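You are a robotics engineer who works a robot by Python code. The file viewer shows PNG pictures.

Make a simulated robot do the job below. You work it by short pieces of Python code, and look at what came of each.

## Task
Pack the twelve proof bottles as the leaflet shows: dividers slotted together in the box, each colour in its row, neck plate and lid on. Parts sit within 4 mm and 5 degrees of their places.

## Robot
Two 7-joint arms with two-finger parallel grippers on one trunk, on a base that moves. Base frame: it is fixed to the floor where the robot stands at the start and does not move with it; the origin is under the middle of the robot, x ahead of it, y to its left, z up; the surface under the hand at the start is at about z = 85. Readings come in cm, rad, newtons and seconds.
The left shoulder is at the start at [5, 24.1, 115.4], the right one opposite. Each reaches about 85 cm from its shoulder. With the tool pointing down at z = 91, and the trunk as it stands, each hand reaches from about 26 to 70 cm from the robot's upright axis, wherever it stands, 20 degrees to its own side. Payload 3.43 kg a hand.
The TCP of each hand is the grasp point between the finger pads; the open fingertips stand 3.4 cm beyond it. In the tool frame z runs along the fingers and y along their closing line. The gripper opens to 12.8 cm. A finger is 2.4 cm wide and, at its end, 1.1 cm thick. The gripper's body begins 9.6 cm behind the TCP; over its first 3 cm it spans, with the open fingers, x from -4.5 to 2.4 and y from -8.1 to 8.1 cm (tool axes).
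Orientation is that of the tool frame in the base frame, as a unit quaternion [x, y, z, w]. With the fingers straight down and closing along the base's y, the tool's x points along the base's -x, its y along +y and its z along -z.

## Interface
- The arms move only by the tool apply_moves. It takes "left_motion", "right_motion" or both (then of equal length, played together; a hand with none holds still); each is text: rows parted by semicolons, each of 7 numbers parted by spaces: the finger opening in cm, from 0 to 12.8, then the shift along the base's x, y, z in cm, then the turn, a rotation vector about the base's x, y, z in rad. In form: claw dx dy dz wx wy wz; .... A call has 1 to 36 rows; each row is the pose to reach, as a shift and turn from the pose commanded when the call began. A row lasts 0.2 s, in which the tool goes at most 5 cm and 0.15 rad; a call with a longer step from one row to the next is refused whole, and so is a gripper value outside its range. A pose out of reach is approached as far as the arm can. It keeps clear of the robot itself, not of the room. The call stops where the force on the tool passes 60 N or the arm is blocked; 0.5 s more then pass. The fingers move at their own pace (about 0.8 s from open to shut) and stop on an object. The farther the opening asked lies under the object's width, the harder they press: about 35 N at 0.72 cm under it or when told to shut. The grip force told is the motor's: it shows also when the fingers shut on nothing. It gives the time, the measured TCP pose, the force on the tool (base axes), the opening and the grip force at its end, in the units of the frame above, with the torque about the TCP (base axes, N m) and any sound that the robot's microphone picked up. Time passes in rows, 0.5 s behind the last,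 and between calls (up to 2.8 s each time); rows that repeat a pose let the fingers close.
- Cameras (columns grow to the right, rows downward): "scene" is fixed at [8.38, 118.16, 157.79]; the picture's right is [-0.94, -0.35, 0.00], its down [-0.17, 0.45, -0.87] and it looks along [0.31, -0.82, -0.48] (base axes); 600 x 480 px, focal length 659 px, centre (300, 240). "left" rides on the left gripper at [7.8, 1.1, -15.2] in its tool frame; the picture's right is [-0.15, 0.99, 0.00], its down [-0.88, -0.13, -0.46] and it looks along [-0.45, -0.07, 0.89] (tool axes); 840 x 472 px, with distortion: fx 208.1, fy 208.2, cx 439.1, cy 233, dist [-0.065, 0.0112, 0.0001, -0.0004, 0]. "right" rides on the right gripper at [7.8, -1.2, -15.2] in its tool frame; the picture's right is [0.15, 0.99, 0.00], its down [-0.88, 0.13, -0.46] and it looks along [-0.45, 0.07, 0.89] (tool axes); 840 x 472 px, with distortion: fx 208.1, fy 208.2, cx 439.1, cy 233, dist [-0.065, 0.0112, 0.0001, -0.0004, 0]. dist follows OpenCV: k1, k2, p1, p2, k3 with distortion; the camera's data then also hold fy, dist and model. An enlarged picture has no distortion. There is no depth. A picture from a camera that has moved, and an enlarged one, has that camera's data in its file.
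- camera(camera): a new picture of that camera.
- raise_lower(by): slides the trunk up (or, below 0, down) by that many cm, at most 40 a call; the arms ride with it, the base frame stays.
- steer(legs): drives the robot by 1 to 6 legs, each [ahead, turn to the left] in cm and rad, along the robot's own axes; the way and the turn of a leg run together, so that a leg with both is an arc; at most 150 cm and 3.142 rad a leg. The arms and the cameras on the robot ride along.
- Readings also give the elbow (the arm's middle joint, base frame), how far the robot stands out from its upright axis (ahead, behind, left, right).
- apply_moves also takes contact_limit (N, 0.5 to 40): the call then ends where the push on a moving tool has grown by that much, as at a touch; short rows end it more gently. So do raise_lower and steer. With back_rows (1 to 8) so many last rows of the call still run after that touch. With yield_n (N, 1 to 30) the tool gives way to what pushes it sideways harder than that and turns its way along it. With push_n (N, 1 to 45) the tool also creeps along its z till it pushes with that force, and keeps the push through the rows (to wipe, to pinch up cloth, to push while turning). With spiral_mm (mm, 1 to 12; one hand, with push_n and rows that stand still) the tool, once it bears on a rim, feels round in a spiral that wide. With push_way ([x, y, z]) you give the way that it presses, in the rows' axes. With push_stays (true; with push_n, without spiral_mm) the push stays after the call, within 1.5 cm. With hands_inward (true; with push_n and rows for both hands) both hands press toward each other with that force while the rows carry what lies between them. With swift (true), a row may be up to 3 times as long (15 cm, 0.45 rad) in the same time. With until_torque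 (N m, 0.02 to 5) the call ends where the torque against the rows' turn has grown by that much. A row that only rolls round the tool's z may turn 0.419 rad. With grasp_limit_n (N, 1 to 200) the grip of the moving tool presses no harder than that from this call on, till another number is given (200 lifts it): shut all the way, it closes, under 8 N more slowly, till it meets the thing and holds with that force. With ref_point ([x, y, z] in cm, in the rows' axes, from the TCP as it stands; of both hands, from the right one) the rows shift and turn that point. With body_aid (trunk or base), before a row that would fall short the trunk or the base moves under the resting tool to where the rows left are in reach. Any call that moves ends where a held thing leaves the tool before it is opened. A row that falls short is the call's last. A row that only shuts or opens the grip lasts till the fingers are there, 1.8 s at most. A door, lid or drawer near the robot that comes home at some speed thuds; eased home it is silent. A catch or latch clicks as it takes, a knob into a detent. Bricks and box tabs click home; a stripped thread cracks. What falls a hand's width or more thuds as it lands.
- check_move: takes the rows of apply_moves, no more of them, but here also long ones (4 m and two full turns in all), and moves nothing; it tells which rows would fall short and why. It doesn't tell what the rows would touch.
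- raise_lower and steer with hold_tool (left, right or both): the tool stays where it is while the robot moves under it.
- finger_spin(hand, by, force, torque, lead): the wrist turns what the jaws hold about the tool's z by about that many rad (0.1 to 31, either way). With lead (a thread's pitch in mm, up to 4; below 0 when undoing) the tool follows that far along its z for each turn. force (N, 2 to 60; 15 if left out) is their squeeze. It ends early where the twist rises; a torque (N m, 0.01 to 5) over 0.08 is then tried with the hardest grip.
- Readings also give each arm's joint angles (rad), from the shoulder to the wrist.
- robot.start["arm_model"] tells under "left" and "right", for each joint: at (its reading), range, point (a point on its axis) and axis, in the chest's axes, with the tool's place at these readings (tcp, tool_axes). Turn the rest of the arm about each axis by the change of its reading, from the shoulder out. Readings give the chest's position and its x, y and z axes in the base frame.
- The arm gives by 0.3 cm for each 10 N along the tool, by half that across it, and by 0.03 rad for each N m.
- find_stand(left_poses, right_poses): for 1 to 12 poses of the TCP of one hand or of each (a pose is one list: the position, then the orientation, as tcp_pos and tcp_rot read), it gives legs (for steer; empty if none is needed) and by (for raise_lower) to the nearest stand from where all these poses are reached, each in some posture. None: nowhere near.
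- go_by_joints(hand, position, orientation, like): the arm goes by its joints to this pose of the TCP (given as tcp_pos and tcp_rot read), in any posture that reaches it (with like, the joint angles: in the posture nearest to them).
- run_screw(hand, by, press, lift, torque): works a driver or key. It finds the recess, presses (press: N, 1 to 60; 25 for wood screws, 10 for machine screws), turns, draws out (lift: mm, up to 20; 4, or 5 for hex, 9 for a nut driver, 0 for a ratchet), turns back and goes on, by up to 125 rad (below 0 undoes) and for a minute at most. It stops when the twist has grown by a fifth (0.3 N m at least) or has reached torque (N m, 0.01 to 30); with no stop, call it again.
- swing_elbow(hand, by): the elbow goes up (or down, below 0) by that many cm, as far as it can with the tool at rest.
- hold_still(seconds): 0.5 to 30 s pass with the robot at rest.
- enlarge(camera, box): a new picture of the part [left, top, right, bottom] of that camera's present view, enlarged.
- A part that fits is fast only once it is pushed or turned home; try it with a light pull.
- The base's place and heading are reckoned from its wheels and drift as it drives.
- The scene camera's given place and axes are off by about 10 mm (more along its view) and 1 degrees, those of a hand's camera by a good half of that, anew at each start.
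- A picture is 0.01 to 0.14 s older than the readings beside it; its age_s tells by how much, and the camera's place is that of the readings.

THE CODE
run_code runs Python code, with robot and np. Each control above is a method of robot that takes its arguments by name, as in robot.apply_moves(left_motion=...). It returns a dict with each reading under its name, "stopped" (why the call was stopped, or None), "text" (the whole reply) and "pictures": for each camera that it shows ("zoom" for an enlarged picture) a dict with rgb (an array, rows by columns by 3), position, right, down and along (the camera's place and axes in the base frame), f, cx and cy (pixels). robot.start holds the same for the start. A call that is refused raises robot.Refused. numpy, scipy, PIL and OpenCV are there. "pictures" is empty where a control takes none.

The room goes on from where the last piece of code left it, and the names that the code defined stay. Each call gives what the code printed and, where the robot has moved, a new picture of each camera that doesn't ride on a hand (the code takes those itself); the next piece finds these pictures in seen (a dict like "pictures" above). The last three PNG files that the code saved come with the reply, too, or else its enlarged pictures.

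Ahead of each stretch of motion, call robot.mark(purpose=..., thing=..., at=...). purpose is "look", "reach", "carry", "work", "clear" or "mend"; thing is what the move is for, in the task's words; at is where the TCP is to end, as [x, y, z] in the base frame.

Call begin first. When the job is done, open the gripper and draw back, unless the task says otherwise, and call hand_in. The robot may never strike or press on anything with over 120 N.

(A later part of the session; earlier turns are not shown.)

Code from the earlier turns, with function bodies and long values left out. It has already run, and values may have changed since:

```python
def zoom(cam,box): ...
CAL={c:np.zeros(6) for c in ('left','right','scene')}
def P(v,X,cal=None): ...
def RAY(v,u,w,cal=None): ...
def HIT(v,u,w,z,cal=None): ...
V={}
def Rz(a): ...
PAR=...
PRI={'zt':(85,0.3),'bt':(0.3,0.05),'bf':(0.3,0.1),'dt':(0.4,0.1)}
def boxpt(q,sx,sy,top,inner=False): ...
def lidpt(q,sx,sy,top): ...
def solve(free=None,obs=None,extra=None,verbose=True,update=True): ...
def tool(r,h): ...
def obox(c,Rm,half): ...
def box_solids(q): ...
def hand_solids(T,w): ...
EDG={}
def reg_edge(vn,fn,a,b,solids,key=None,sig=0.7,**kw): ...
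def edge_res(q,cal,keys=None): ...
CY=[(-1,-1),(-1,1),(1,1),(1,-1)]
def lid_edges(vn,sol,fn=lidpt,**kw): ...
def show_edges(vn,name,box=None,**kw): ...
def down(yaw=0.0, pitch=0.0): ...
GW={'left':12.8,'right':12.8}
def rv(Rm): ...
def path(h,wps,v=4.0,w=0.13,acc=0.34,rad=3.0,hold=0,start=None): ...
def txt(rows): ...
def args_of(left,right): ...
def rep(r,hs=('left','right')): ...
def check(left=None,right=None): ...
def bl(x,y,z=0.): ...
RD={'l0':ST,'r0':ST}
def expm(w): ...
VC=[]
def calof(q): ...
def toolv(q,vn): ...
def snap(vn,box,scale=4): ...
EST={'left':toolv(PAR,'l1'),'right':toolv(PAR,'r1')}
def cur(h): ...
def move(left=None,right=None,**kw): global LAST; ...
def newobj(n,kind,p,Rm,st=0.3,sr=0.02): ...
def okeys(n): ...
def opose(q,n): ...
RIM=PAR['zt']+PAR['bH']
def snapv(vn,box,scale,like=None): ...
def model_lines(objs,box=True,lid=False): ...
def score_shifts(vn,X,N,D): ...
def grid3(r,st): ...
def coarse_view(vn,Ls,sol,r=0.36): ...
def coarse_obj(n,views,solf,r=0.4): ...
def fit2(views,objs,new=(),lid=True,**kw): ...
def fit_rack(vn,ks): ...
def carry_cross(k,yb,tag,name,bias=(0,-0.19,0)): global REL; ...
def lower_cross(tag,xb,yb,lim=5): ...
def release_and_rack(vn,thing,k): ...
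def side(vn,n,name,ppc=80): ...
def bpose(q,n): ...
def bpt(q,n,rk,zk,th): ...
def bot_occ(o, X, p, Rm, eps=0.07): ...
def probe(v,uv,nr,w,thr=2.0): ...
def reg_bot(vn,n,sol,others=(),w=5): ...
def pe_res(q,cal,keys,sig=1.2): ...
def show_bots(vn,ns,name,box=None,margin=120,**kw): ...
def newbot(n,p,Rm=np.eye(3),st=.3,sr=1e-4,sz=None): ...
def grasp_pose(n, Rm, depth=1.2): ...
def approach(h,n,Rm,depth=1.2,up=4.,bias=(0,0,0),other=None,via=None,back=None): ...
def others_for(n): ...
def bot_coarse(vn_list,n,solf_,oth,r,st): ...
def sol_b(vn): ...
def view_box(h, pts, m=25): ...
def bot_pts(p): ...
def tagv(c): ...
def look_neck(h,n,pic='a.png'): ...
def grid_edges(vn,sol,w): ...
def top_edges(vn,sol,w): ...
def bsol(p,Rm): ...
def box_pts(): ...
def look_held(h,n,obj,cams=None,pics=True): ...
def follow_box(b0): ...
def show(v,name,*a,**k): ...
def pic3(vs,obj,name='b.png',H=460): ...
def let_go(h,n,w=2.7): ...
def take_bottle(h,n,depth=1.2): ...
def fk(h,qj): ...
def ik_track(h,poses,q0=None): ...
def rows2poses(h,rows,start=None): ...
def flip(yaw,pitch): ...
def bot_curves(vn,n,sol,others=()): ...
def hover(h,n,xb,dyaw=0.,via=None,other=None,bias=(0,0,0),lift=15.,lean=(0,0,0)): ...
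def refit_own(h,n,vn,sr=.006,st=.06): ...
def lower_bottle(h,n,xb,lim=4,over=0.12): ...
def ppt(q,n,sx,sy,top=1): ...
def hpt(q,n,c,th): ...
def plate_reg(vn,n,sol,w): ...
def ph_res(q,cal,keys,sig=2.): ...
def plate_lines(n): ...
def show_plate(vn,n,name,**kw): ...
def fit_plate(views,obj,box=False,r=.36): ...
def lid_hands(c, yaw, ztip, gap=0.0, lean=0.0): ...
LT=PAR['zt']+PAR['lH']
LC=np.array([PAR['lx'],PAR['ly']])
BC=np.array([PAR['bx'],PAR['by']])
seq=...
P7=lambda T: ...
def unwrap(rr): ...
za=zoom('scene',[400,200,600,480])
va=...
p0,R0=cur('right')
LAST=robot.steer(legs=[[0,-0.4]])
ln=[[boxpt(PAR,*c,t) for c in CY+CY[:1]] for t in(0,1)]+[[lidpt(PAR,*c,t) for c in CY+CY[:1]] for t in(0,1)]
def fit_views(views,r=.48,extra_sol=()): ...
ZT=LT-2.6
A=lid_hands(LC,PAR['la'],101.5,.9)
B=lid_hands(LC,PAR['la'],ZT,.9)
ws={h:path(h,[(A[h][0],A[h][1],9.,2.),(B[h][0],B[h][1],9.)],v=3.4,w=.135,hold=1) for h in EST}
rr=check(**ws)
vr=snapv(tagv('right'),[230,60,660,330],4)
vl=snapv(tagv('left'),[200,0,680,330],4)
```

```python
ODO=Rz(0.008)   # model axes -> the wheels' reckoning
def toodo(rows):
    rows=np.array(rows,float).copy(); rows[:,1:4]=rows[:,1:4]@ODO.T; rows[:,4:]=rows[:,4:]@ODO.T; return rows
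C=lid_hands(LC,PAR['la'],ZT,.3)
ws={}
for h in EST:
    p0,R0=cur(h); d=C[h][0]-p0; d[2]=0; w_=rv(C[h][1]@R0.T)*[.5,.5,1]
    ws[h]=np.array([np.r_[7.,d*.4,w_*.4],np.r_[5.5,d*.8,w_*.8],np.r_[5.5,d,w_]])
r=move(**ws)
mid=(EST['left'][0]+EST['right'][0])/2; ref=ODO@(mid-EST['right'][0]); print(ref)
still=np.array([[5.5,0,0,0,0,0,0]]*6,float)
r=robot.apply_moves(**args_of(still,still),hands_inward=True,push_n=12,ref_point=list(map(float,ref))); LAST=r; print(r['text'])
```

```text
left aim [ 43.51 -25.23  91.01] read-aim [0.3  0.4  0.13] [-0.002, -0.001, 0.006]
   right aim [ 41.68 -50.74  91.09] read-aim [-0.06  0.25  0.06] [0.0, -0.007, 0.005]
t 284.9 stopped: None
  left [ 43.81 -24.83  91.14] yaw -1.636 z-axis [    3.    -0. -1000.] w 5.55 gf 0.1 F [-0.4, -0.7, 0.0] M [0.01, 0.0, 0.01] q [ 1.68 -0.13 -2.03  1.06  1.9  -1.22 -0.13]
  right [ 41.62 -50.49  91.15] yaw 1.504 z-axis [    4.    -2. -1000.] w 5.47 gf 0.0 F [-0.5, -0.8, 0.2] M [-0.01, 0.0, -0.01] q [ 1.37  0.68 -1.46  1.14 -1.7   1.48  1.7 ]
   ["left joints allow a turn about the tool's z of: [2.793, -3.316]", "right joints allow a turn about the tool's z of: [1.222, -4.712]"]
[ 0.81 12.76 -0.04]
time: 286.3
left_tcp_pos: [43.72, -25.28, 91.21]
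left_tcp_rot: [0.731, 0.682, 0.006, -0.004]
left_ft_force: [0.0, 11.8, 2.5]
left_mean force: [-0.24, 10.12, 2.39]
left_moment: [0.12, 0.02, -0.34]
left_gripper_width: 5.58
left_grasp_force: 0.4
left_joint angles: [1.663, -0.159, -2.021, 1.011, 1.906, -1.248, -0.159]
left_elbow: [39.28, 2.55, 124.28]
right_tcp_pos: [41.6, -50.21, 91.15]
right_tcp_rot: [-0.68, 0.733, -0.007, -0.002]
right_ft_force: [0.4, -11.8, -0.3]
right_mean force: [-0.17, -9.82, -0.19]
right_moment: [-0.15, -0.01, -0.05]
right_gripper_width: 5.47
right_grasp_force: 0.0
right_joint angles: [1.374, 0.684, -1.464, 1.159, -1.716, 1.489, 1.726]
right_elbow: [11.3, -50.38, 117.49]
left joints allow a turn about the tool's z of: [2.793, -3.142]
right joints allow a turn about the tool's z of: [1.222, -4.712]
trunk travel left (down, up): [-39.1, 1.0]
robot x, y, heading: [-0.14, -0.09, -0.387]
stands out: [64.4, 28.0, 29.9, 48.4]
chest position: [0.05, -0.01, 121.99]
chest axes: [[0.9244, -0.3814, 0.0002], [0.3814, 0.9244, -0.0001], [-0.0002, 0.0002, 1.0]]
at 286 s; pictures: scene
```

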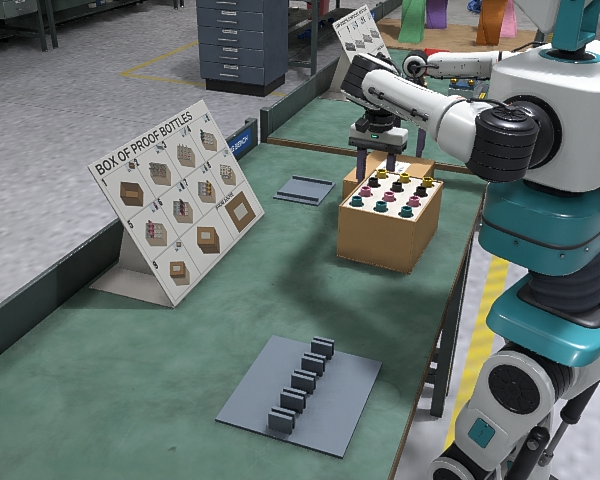

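```python
def wide(vn,sr=.006,st=.25):
    for i in range(6): PRI[f'{vn}_{i}']=(0,sr if i<3 else st)
def lpt(q,n,sx,sy,top):
    p,Rm=opose(q,n); return p+Rm@np.array([sx*q['lW']/2,sy*q['lL']/2,q['lH']*top])
def lsol(n): p,Rm=opose(PAR,n); return [obox(p+Rm@[0,0,PAR['lH']/2],Rm,[PAR['lW']/2,PAR['lL']/2,PAR['lH']/2])]
def lid_reg(vn,n,sol,w):
    for i in range(4):
        a,b=CY[i],CY[(i+1)%4]
        for t in (0,1): reg_edge(vn,lpt,(n,)+a+(t,),(n,)+b+(t,),sol,w=w,step=10,t0=.015,t1=.985)
        reg_edge(vn,lpt,(n,)+a+(0,),(n,)+a+(1,),sol,w=w,step=8,t0=.1,t1=.9)
def hands_model(vn):
    r=RD[vn]; D=Rz(-.008); out=[]
    for h in ('left','right'):
        p,Rm=tool(r,h); out+=hand_solids((D@p,D@Rm),r[h+'_gripper_width'])
    return out
def init_odo(vn):
    t0=V[vn]['T'][0]; d=Rz(-.008)@t0-t0
    for i,x in enumerate([0,0,-.008,*d]): PAR[f'{vn}_{i}']=float(x); PRI[f'{vn}_{i}']=(float(x),.002 if i<3 else .12)
    CAL.update(calof(PAR))
vr=snapv(tagv('right'),[300,130,600,310],6); vl=snapv(tagv('left'),[260,100,620,320],5); vsn=snapv(tagv('scene'),[335,135,445,215],6)
for vn in (vr,vl): init_odo(vn)
newobj('LD','D',[PAR['lx'],PAR['ly'],PAR['zt']],Rz(PAR['la']),st=.2,sr=.02)
for k in (0,1): PRI[f'LD_{k}']=(0,.001)
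so=sum([bsol(*o) for o in others_for('')],[])
for w in (8,5,3):
    for vn in (vr,vl,vsn):
        sol=box_solids(PAR)+hands_model(vn)+so+lsol('LD'); lid_reg(vn,'LD',sol,w); grid_edges(vn,sol,w)
    keys=[k for k in EDG if k[0] in (vr,vl,vsn)]
    solve(okeys(vr)+okeys(vl)+okeys('LD'),obs=[],extra=[lambda q,cal:edge_res(q,cal,keys)],verbose=w==3)
po,Ro=opose(PAR,'LD')
for h,vn in (('left',vl),('right',vr)):
    T=toolv(PAR,vn); s=1 if h=='left' else -1; print(h,Ro.T@(T[0]-po),np.round(rv(Ro.T@T[1]@down(-s*np.pi/2).T),4).tolist())
show_edges(vr,'a.png',maxw=1100,gain=1.5); show_edges(vl,'b.png',maxw=1100,gain=1.5); show_edges(vsn,'c.png',maxw=900)
```

```text
rms 0.92 n 76
r89_0=0.000(0.002)  r89_1=0.000(0.002)  r89_2=-0.010(0.002)  r89_3=-0.234(0.025)  r89_4=-0.495(0.028)  r89_5=-0.090(0.031)  l90_0=0.002(0.002)  l90_1=0.000(0.001)  l90_2=-0.009(0.001)  l90_3=-0.127(0.012)  l90_4=-0.417(0.023)  l90_5=-0.255(0.040)  LD_0=-0.001(0.001)  LD_1=-0.000(0.001)  LD_2=-0.009(0.001)  LD_3=0.025(0.014)  LD_4=-0.106(0.027)  LD_5=-0.059(0.021)
left [-0.13 12.36  6.1 ] [0.0127, -0.0016, -0.0009]
right [ -0.32 -12.52   6.34] [-0.0131, -0.0054, -0.0017]
a.png origin (0, 0) scale 0.5808
b.png origin (0, 0) scale 0.5664
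c.png origin (0, 0) scale 1.3636
at 286 s; pictures: a.png, b.png, c.png
```

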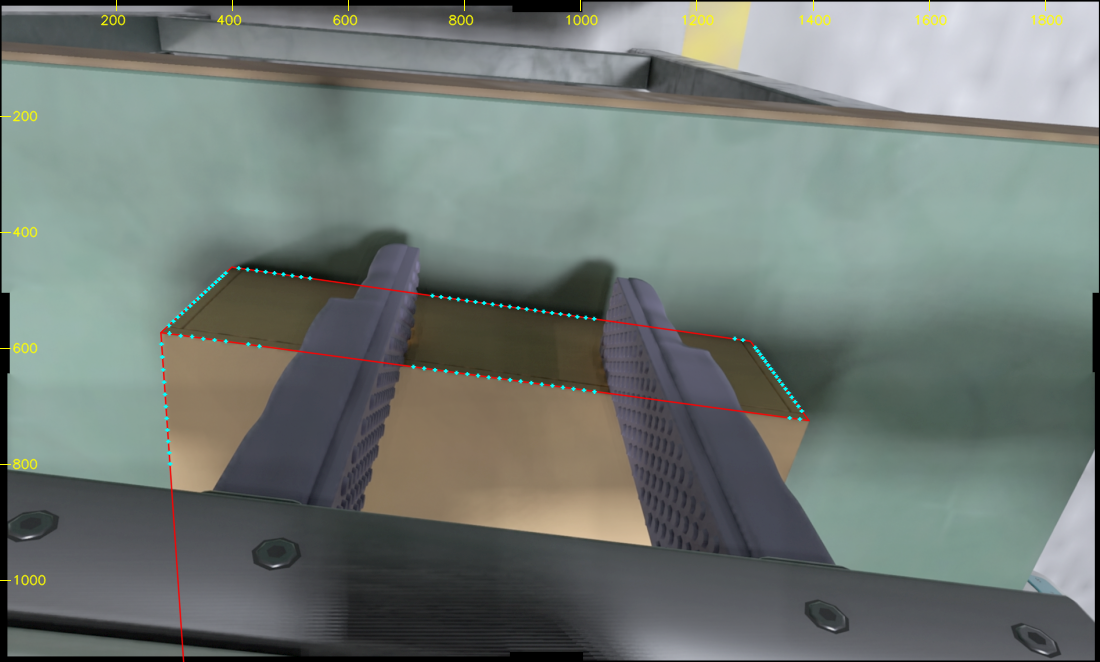

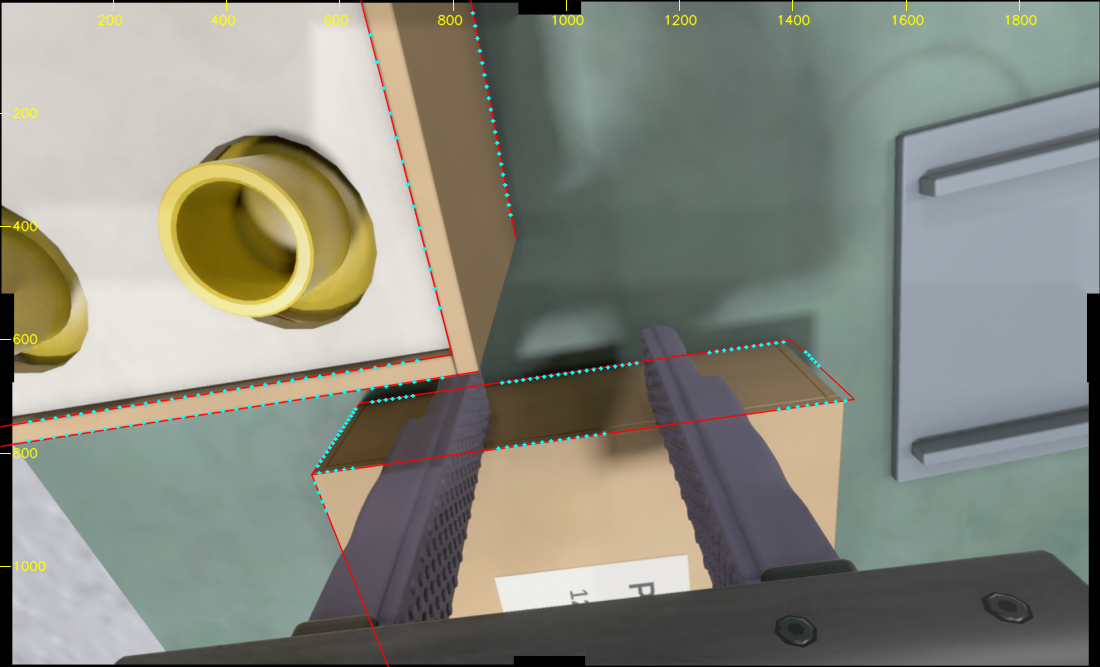

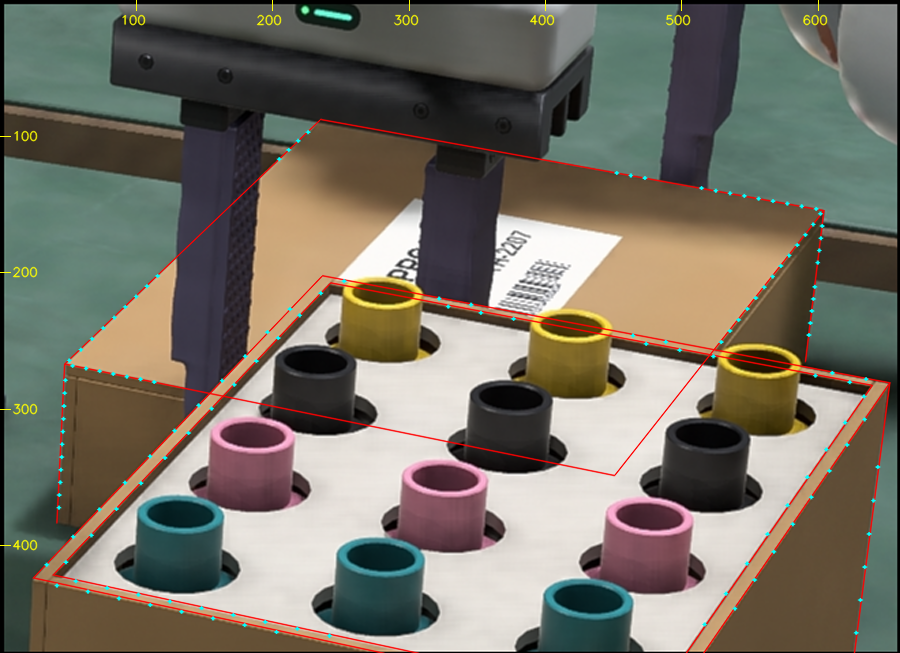

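```python
def both(left,right=None,push=12,ref_off=(0,0,0),**kw):
    global LAST
    right=left if right is None else right
    pl,pr=tool(LAST,'left')[0],tool(LAST,'right')[0]; ref=(pl-pr)/2+ref_off
    r=robot.apply_moves(**args_of(left,right),hands_inward=True,push_n=push,ref_point=list(map(float,ref)),**kw); LAST=r; rep(r); return r
goal=bl(0,0,0); robot.mark(purpose='carry',thing='lid',at=list(map(float,lid_hands(BC,PAR['ba'],ZT+8.35)['right'][0])))
zz=[0,0,.3,.8,1.3,1.5,1.5]
rl=np.array([[5.5,-.15,.012,z_,0,0,-.012] for z_ in zz]); rr_=np.array([[5.5,0,0,z_,0,0,0] for z_ in zz])
r=both(rl,rr_)
def look_lid(n,boxes,ws=(8,5,3),coarse=True,boxfree=False):
    vr=snapv(tagv('right'),boxes[0],5); vl=snapv(tagv('left'),boxes[1],5); vsn=snapv(tagv('scene'),boxes[2],5); vs=[vr,vl,vsn]
    for vn in (vr,vl): init_odo(vn)
    return vs
def fit_lid(n,vs,ws=(8,5,3),boxfree=False):
    so=sum([bsol(*o) for o in others_for('')],[]); b0=np.array([PAR['bx'],PAR['by'],PAR['ba']])
    for w in ws:
        for vn in vs:
            sol=box_solids(PAR)+hands_model(vn)+so+lsol(n); lid_reg(vn,n,sol,w)
            for i in range(4):
                a,b=CY[i],CY[(i+1)%4]
                for e in [(1,),(0,)]: reg_edge(vn,boxpt,a+e,b+e,sol,w=w,step=12)
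                reg_edge(vn,boxpt,a+(0,),a+(1,),sol,w=w,step=10)
        keys=[k for k in EDG if k[0] in vs]
        solve(sum([okeys(v) for v in vs if v in VC],[])+okeys(n)+(['bx','by','ba'] if boxfree else []),obs=[],extra=[lambda q,cal:edge_res(q,cal,keys)],verbose=w==ws[-1])
    if boxfree: follow_box(b0)
    for k in keys:
        e=edge_res(PAR,CAL,[k])
        if np.abs(e).max()>2.5: print('bad',k[:4],(e*EDG[k][5]).round(1),len(EDG[k][6]))
    po,Ro=opose(PAR,n); print('lid',po,np.round(rv(Ro),4).tolist())
    for h,vn in (('right',vs[0]),('left',vs[1])):
        T=toolv(PAR,vn); s=1 if h=='left' else -1; print(h,Ro.T@(T[0]-po),np.round(rv(Ro.T@T[1]@down(-s*np.pi/2).T),4).tolist())
vs=look_lid('LD',[[300,130,600,310],[290,160,600,320],[335,130,445,215]])
newobj('LD','D',po+[0,0,1.5],Ro,st=.2,sr=.02)
fit_lid('LD',vs)
show_edges(vs[0],'a.png',maxw=900,gain=1.5); show_edges(vs[1],'b.png',maxw=900,gain=1.5); show_edges(vs[2],'c.png',maxw=800)
```

```text
t 287.9 stopped: None
  left [ 43.71 -25.37  92.51] yaw -1.643 z-axis [    3.     8. -1000.] w 5.58 gf 1.0 F [0.8, 11.8, -0.2] M [0.13, 0.09, -0.01] q [ 1.69 -0.15 -2.    1.03  1.91 -1.26 -0.16]
  right [ 41.56 -50.31  92.56] yaw 1.499 z-axis [    5.   -14. -1000.] w 5.47 gf 0.0 F [-1.5, -12.1, 0.0] M [-0.15, -0.06, 0.06] q [ 1.4   0.69 -1.46  1.17 -1.71  1.52  1.73]
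   ["left joints allow a turn about the tool's z of: [2.793, -3.316]", "right joints allow a turn about the tool's z of: [1.222, -4.712]"]
rms 0.7 n 64
r92_0=-0.001(0.002)  r92_1=-0.000(0.002)  r92_2=-0.008(0.002)  r92_3=-0.422(0.049)  r92_4=-0.432(0.052)  r92_5=0.011(0.093)  l93_0=0.001(0.002)  l93_1=0.000(0.001)  l93_2=-0.011(0.001)  l93_3=-0.138(0.011)  l93_4=-0.386(0.019)  l93_5=-0.375(0.044)  LD_0=-0.010(0.002)  LD_1=-0.000(0.002)  LD_2=-0.000(0.001)  LD_3=-0.025(0.016)  LD_4=-0.053(0.023)  LD_5=-0.161(0.023)
lid [ 42.59 -38.14  86.16] [-0.0114, -0.0011, -0.0806]
right [ -0.59 -12.56   6.36] [-0.0009, -0.0005, 0.0006]
left [-0.13 12.33  6.06] [0.0196, 0.0011, -0.0041]
a.png origin (0, 0) scale 0.5711
b.png origin (0, 0) scale 0.5549
c.png origin (0, 0) scale 1.3333
at 288 s; pictures: scene, a.png, b.png, c.png
```

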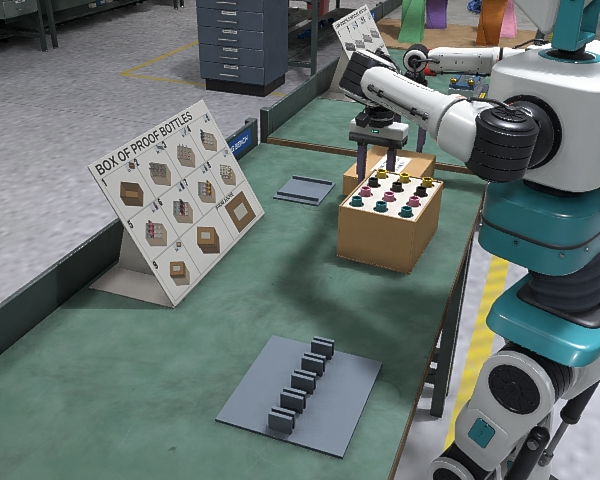

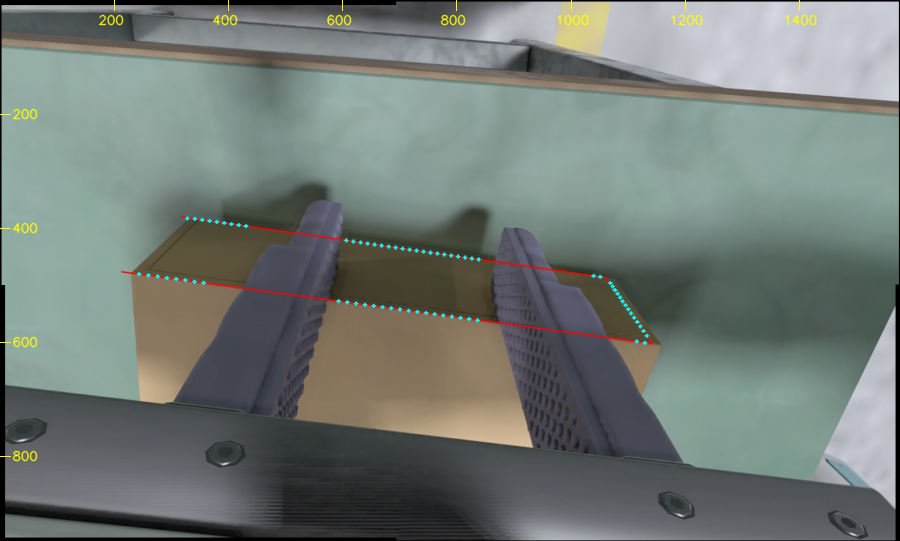

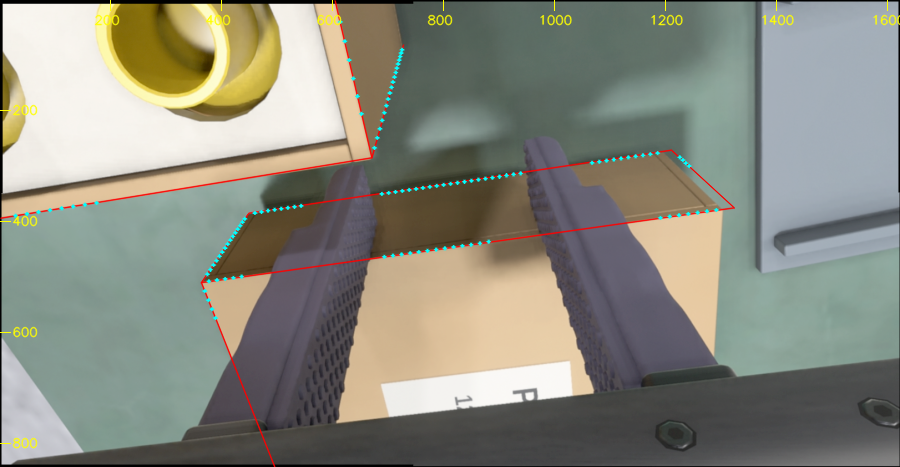

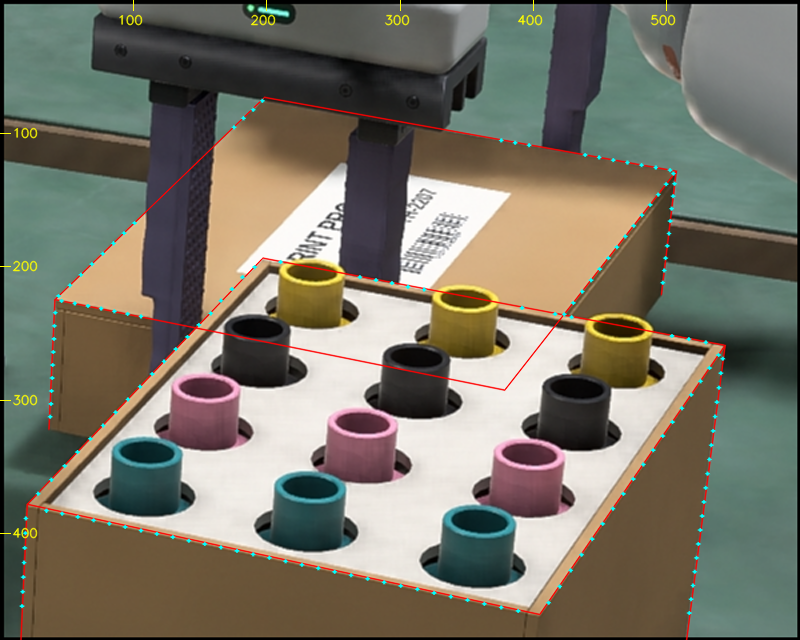

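```python
now=np.array([42.60,-38.10,86.25]); tgt=bl(0,0,RIM+0.65); dy_=PAR['ba']+0.081
GW['left']=GW['right']=5.5
I=(np.zeros(3),np.eye(3)); Rr=expm(np.array([0.004,0,dy_])); d=tgt-now
rows=path('left',[(np.array([0,0,d[2]+2.6]),np.eye(3),None,2.),(d+[0,0,2.6],Rr,None,1.8),(d,Rr,None)],v=2.6,acc=.25,hold=1,start=I)
rows=toodo(rows); print(len(rows),rows[-1]); rr=check(left=rows,right=rows); assert 'every row' in rr['text']
r=both(rows)
vs=look_lid('LD',[[290,130,610,320],[280,130,610,320],[325,130,455,275]])
show(V[vs[0]],'a.png',gain=1.4); show(V[vs[1]],'b.png',gain=1.4); show(V[vs[2]],'c.png',maxw=1100)
```

```text
21 [ 5.5  -7.29 28.04 11.41  0.    0.    0.01]
every row is in reach
t 292.6 stopped: None
  left [ 35.8   -0.06 104.05] yaw -1.634 z-axis [    3.     3. -1000.] w 5.54 gf 0.1 F [-0.8, 0.1, -0.5] M [0.02, 0.01, -0.03] q [ 1.99  0.72 -1.81  2.22  1.84 -1.42  0.2 ]
  right [ 34.89 -19.85 106.37] yaw 1.518 z-axis [  -22.   -15. -1000.] w 5.41 gf 0.0 F [4.6, -17.6, 50.7] M [-0.45, 1.39, 0.57] q [ 1.6   0.36 -1.36  1.79 -1.48  1.81  2.68]
   ["left joints allow a turn about the tool's z of: [3.142, -3.142]", "right joints allow a turn about the tool's z of: [0.349, -5.585]"]
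a.png origin (0, 0) scale 0.8892
b.png origin (0, 0) scale 0.8611
c.png origin (0, 0) scale 1.6552
at 293 s; pictures: scene, a.png, b.png, c.png
```

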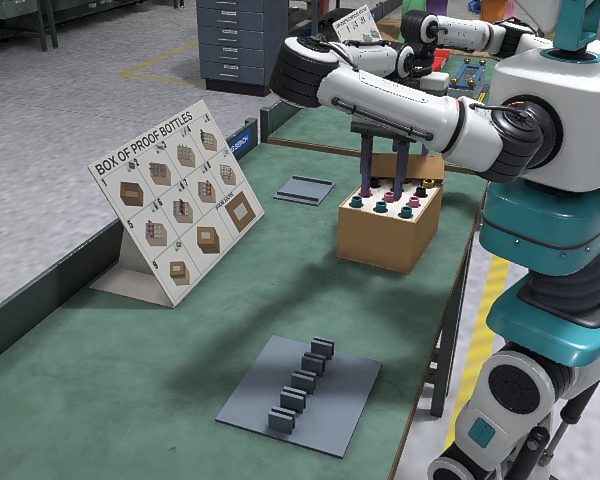

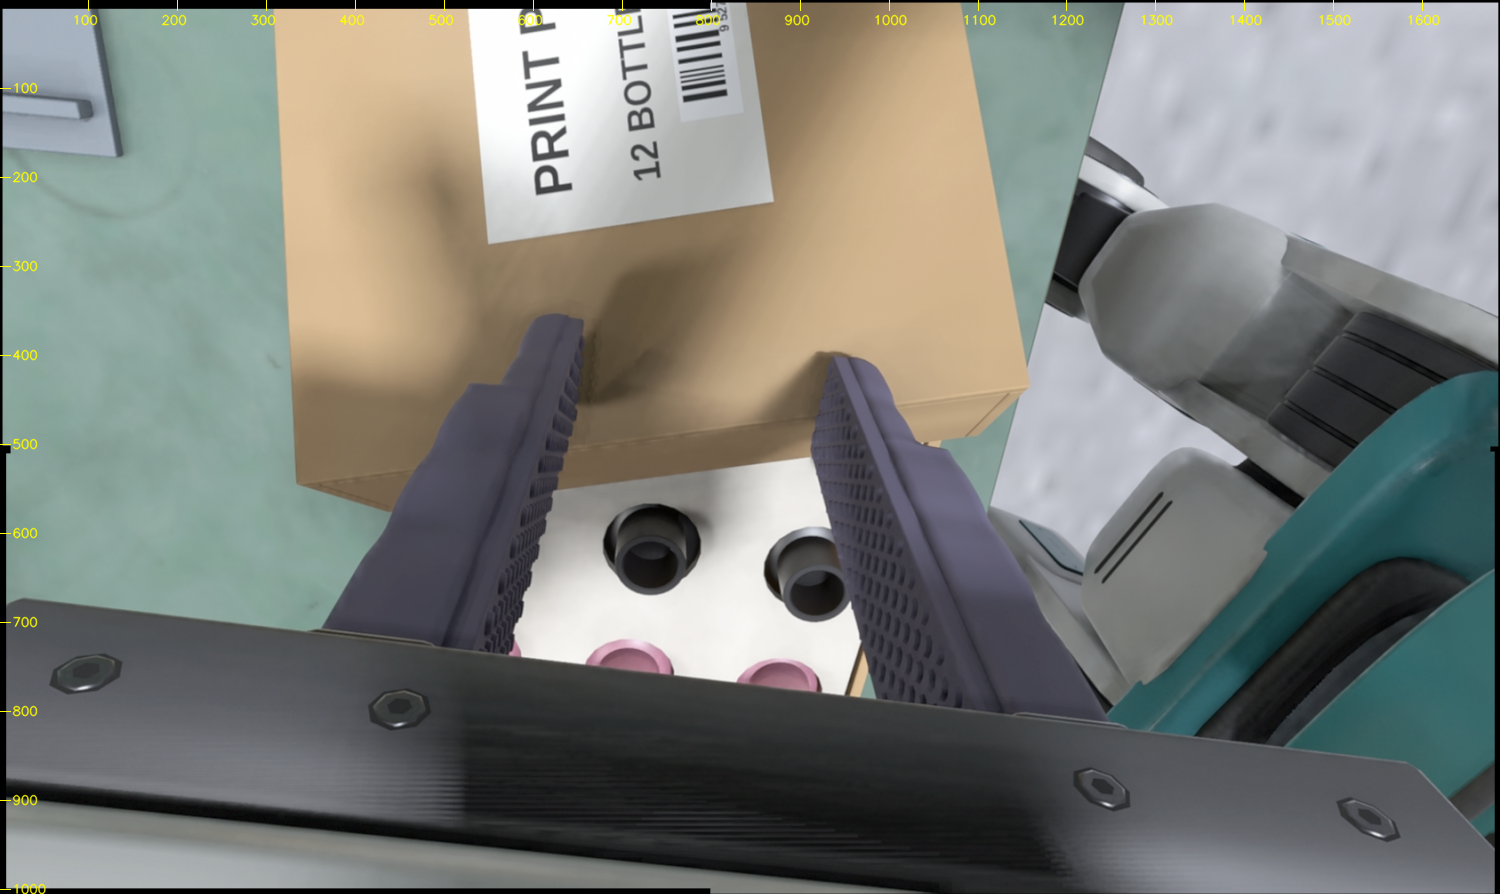

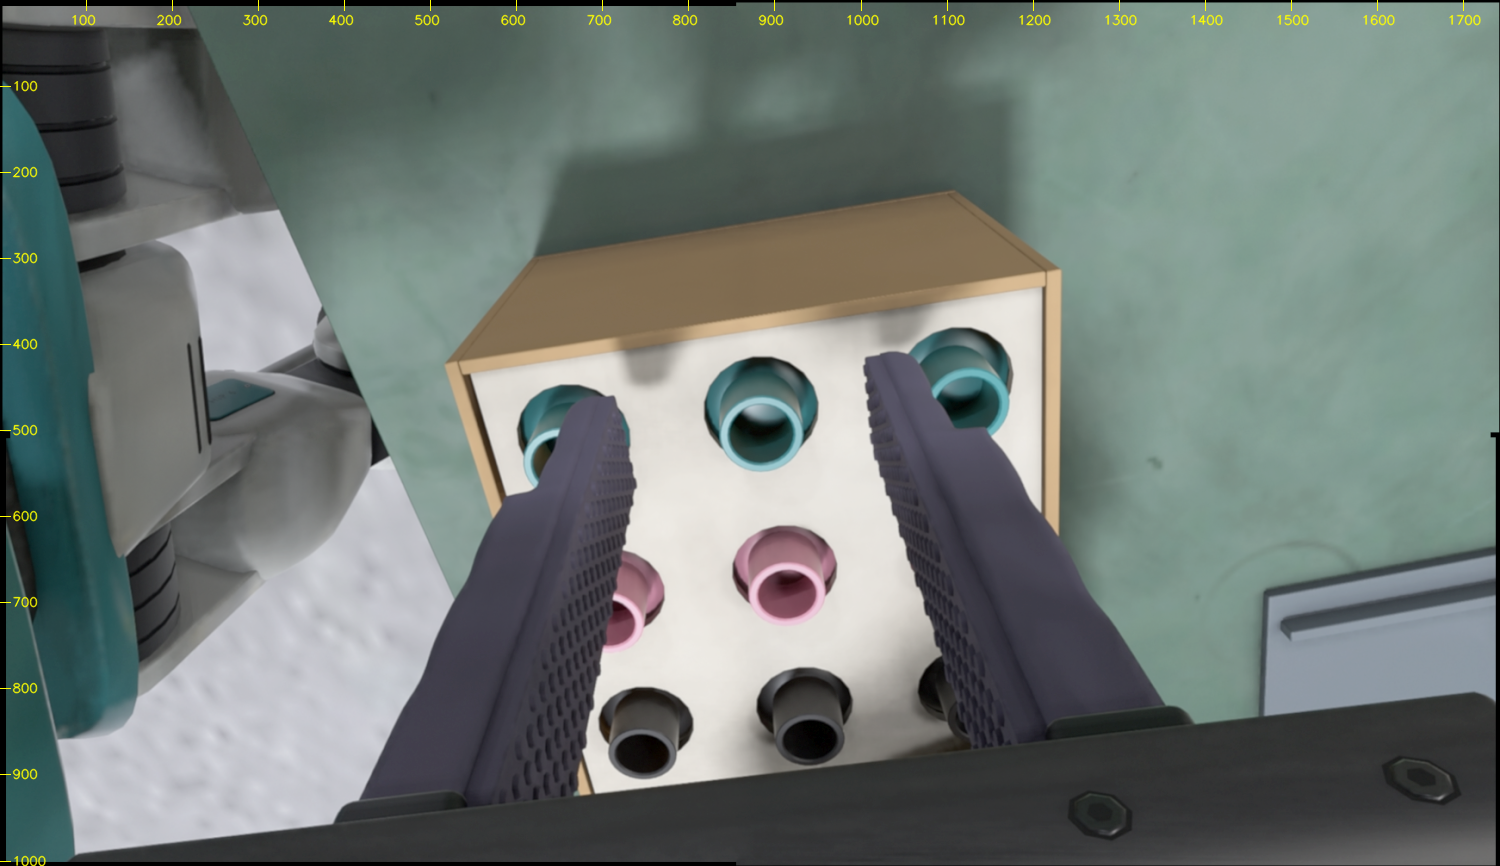

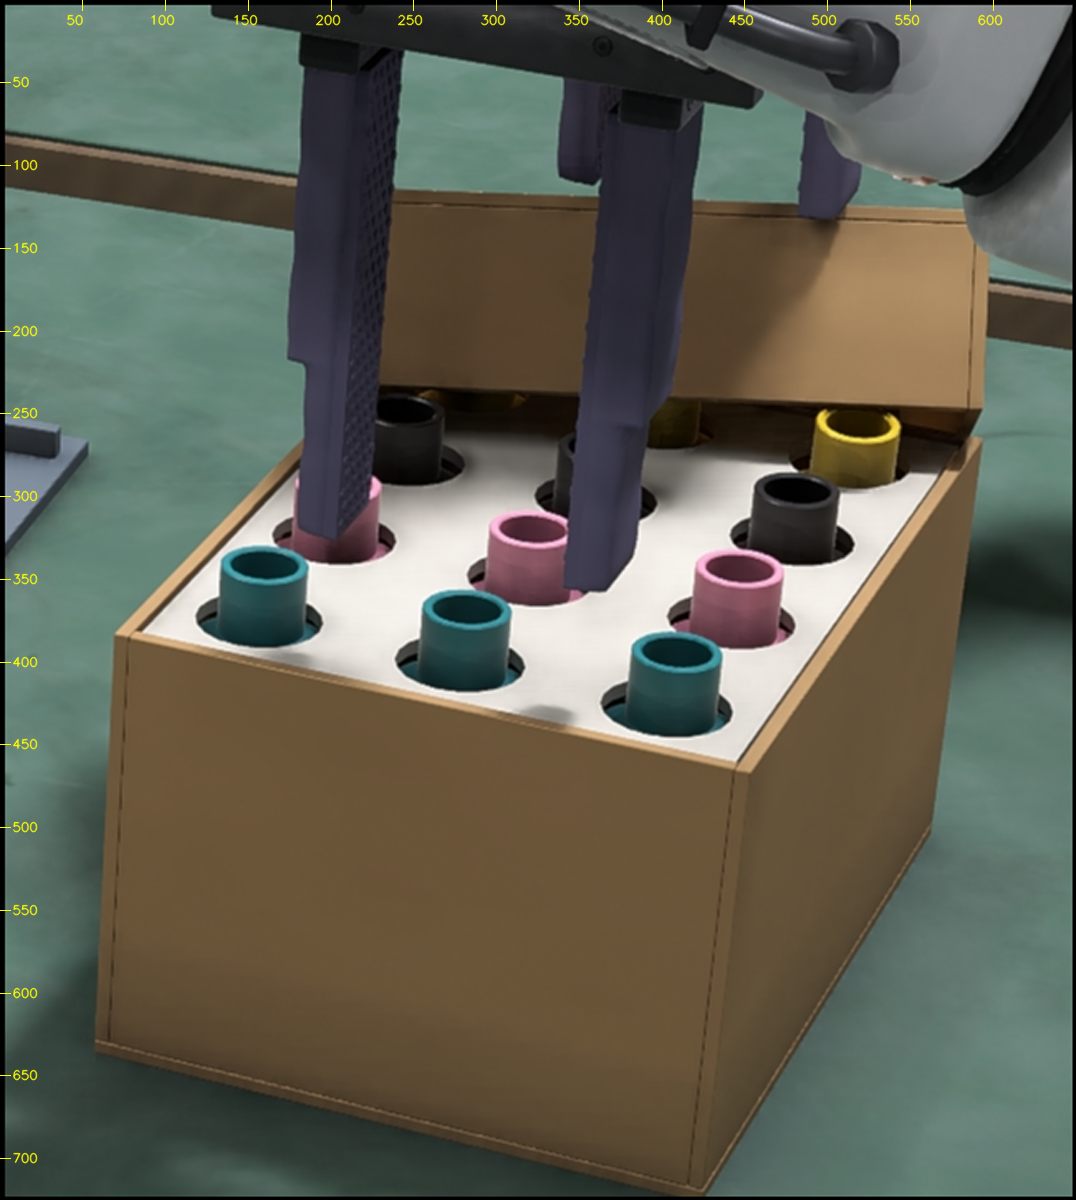

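```python
print(LAST['text'])
robot.mark(purpose='mend',thing='lid',at=[34.9,-19.9,110.])
r=robot.apply_moves(right_motion=txt(np.array([[5.5,0,0,z_,0,0,0] for z_ in (1,2.2,3.6,5,5.8,6)],float))); LAST=r; rep(r)
vs=look_lid('LD',[[150,0,720,320],[200,100,680,330],[320,120,460,275]])
show(V[vs[0]],'a.png',gain=1.2); show(V[vs[2]],'c.png',maxw=1000)
```

```text
time: 292.6
left_tcp_pos: [35.8, -0.06, 104.05]
left_tcp_rot: [0.729, 0.684, 0.002, 0.0]
left_ft_force: [-0.8, 0.1, -0.5]
left_moment: [0.02, 0.01, -0.03]
left_gripper_width: 5.54
left_grasp_force: 0.1
left_joint angles: [1.99, 0.717, -1.813, 2.222, 1.845, -1.415, 0.201]
left_elbow: [42.22, 29.1, 131.8]
right_tcp_pos: [34.89, -19.85, 106.37]
right_tcp_rot: [-0.688, 0.725, 0.002, -0.013]
right_ft_force: [4.6, -17.6, 50.7]
right_moment: [-0.45, 1.39, 0.57]
right_gripper_width: 5.41
right_grasp_force: 0.0
right_joint angles: [1.599, 0.36, -1.358, 1.794, -1.48, 1.808, 2.681]
right_elbow: [19.45, -44.05, 123.4]
left joints allow a turn about the tool's z of: [3.142, -3.142]
right joints allow a turn about the tool's z of: [0.349, -5.585]
trunk travel left (down, up): [-39.1, 1.0]
robot x, y, heading: [-0.14, -0.1, -0.387]
stands out: [46.9, 28.0, 49.3, 39.2]
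chest position: [-0.18, -0.21, 122.09]
chest axes: [[0.9244, -0.3815, 0.0017], [0.3815, 0.9244, 0.0013], [-0.0021, -0.0005, 1.0]]
t 294.8 stopped: None
  left [ 36.12   0.05 104.13] yaw -1.636 z-axis [    1.     1. -1000.] w 5.54 gf 0.0 F [0.7, -1.0, -0.4] M [0.0, 0.02, 0.01] q [ 2.    0.72 -1.81  2.22  1.85 -1.42  0.2 ]
  right [ 34.71 -19.11 110.02] yaw 1.511 z-axis [    6.     3. -1000.] w 5.47 gf 0.1 F [-0.1, 0.0, -0.2] M [0.03, 0.02, 0.0] q [ 1.82  0.38 -1.48  1.79 -1.3   1.69  2.68]
   ["right joints allow a turn about the tool's z of: [0.349, -5.585]"]
a.png origin (0, 0) scale 0.4723
c.png origin (0, 0) scale 1.4286
at 295 s; pictures: scene, a.png, c.png
```

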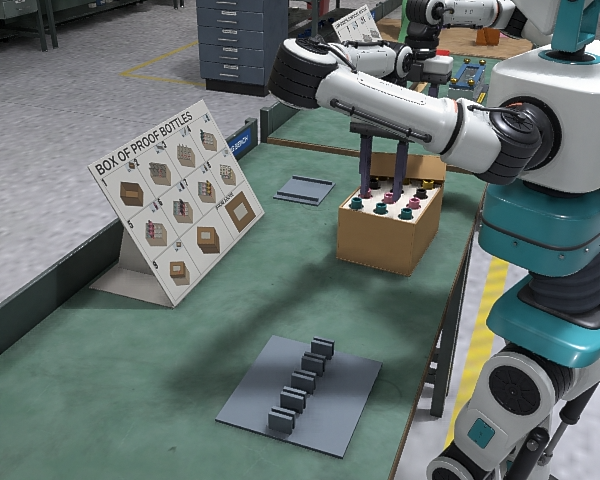

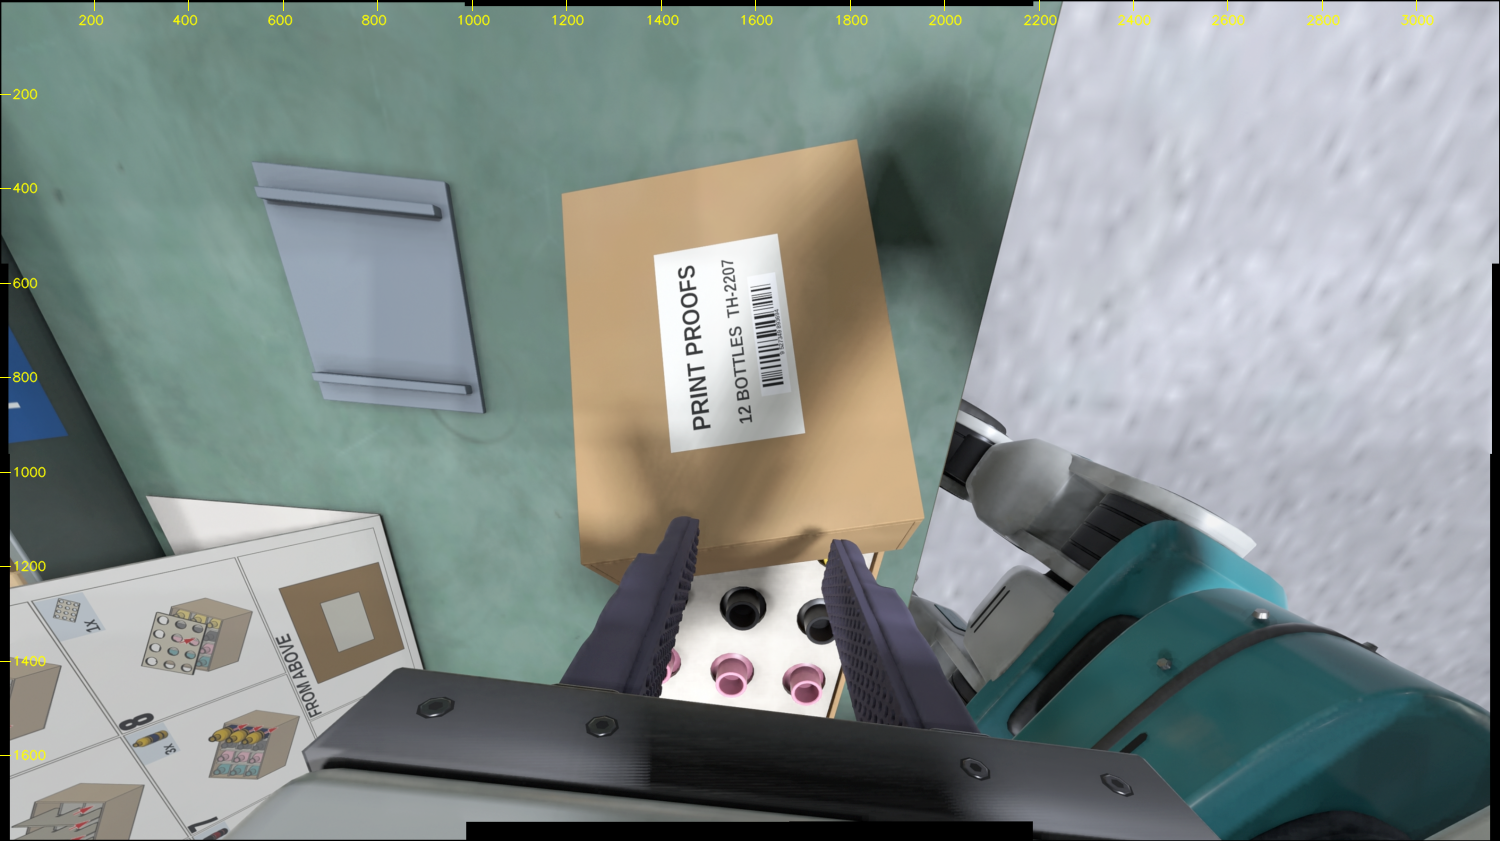

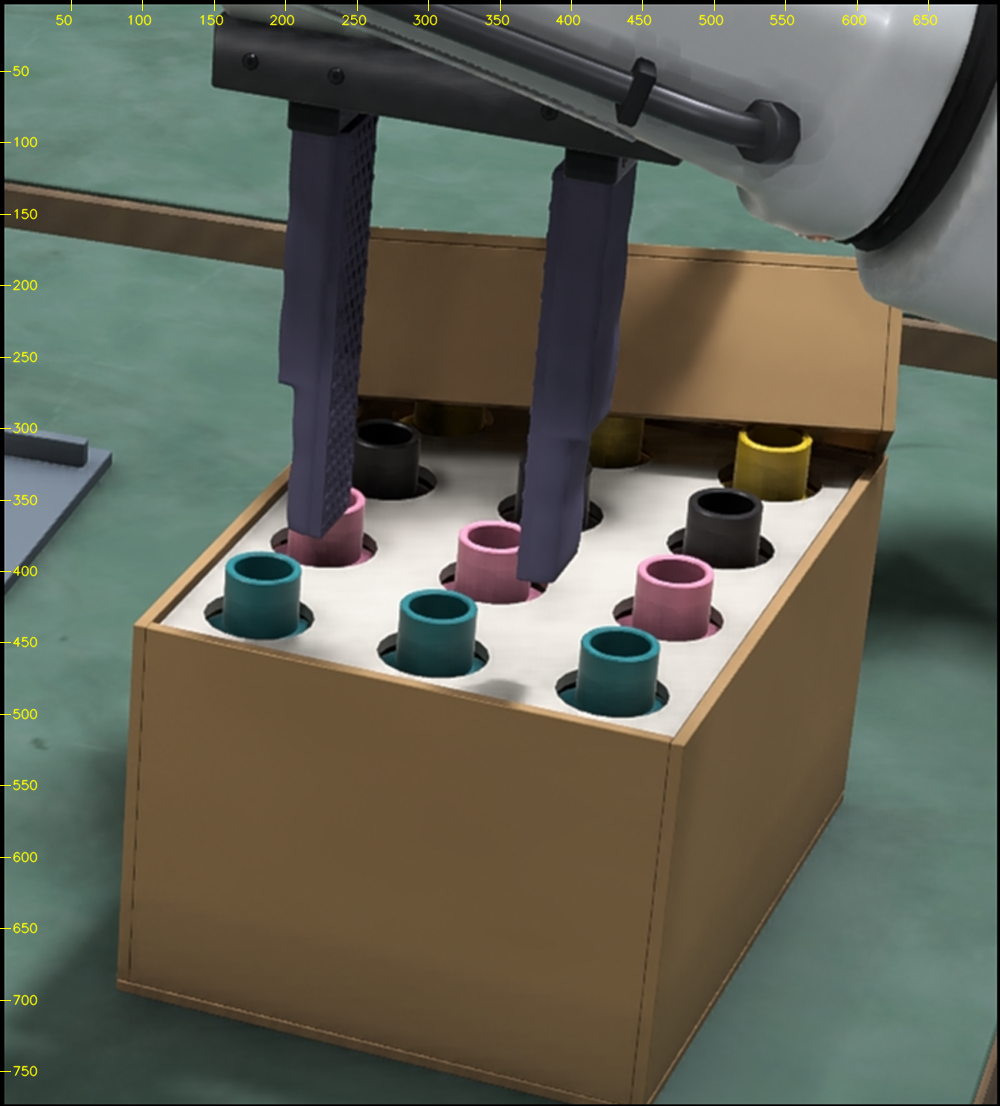

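```python
vr,vl,vsn=vs; s=.4723; cor=[(562,194),(857,140),(923,518),(581,564)]; bot=[(903,548)]
from scipy.optimize import least_squares as lsq
def lidc(x,sx,sy,t): return x[:3]+expm(x[3:])@np.array([sx*PAR['lW']/2,sy*PAR['lL']/2,PAR['lH']*t])
ob=[(vr,s,(1,-1,1),(562,194)),(vr,s,(-1,-1,1),(857,140)),(vr,s,(-1,1,1),(923,518)),(vr,s,(1,1,1),(581,564)),(vr,s,(-1,1,0),(903,548)),(vsn,1.4286,(-1,1,0),(893,432))]
def f_(x): return np.concatenate([P(V[vn],lidc(x,*a))[0]-((np.array(uv)+.5)/s_-.5) for vn,s_,a,uv in ob])
o=lsq(f_,[36,-27,92,.6,0,-.3]); print(o.x,o.fun.round(1)); print([lidc(o.x,*c,0) for c in CY])
newobj('LD','D',o.x[:3],expm(o.x[3:]),st=.3,sr=.02)
# box from the scene picture
ob2=[((1,1,1),(134,626)),((-1,1,1),(685,745)),((1,1,0),(117,989)),((-1,-1,0),(843,797)),((-1,-1,1),(888,460))]
def f2(x):
    q=dict(PAR); q.update(bx=x[0],by=x[1],ba=x[2]); return np.concatenate([P(V[vsn],boxpt(q,*a))[0]-((np.array(uv)+.5)/1.4286-.5) for a,uv in ob2])
b0=np.array([PAR['bx'],PAR['by'],PAR['ba']]); o2=lsq(f2,b0); print(b0,o2.x.round(3).tolist(),o2.fun.round(1)); PAR.update(bx=o2.x[0],by=o2.x[1],ba=o2.x[2]); follow_box(b0)
fit_lid('LD',vs,ws=(6,4,3),boxfree=True); print([lpt(PAR,'LD',*c,0) for c in CY])
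show_edges(vr,'a.png',box=(900,200,2300,1600),maxw=900); show_edges(vl,'b.png',maxw=1100); show_edges(vsn,'c.png',maxw=800)
```

```text
[ 36.41 -24.2   91.77   0.65   0.07   0.21] [ 0.5  0.1 -0.8 -0.5  1.2  0.1  1.2 -0.5 -3.1  0.8  1.  -1.3]
[array([ 29.97, -34.86,  84.93]), array([ 26.01, -17.36,  98.63]), array([ 42.86, -13.54,  98.62]), array([ 46.82, -31.04,  84.92])]
[ 35.53 -10.    -0.07] [35.257, -9.081, -0.078] [-0.2 -0.7  0.   0.6 -0.3  0.9  0.2  2.1  0.4 -3.7]
rms 0.43 n 66
r98_0=-0.000(0.002)  r98_1=0.001(0.002)  r98_2=-0.008(0.002)  r98_3=-0.158(0.036)  r98_4=-0.235(0.108)  r98_5=-0.122(0.056)  l99_0=0.002(0.001)  l99_1=0.000(0.002)  l99_2=-0.008(0.001)  l99_3=0.038(0.023)  l99_4=-0.129(0.036)  l99_5=0.061(0.025)  LD_0=0.000(0.002)  LD_1=0.001(0.002)  LD_2=0.001(0.002)  LD_3=0.008(0.037)  LD_4=0.017(0.113)  LD_5=-0.030(0.050)  bx=35.286(0.011)  by=-9.110(0.031)  ba=-0.080(0.001)
lid [ 36.42 -24.18  91.74] [0.6499, 0.0745, 0.2158]
right [-0.77 15.11 11.47] [-0.643, -0.0985, -0.2822]
left [ 4.96 26.15 -4.4 ] [-0.6479, -0.0999, -0.2871]
[array([ 29.98, -34.85,  84.9 ]), array([ 26.01, -17.36,  98.61]), array([ 42.86, -13.52,  98.59]), array([ 46.83, -31.01,  84.88])]
a.png origin (900, 200) scale 0.6429
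b.png origin (0, 0) scale 0.4186
c.png origin (0, 0) scale 1.1429
at 295 s; pictures: a.png, b.png, c.png
```

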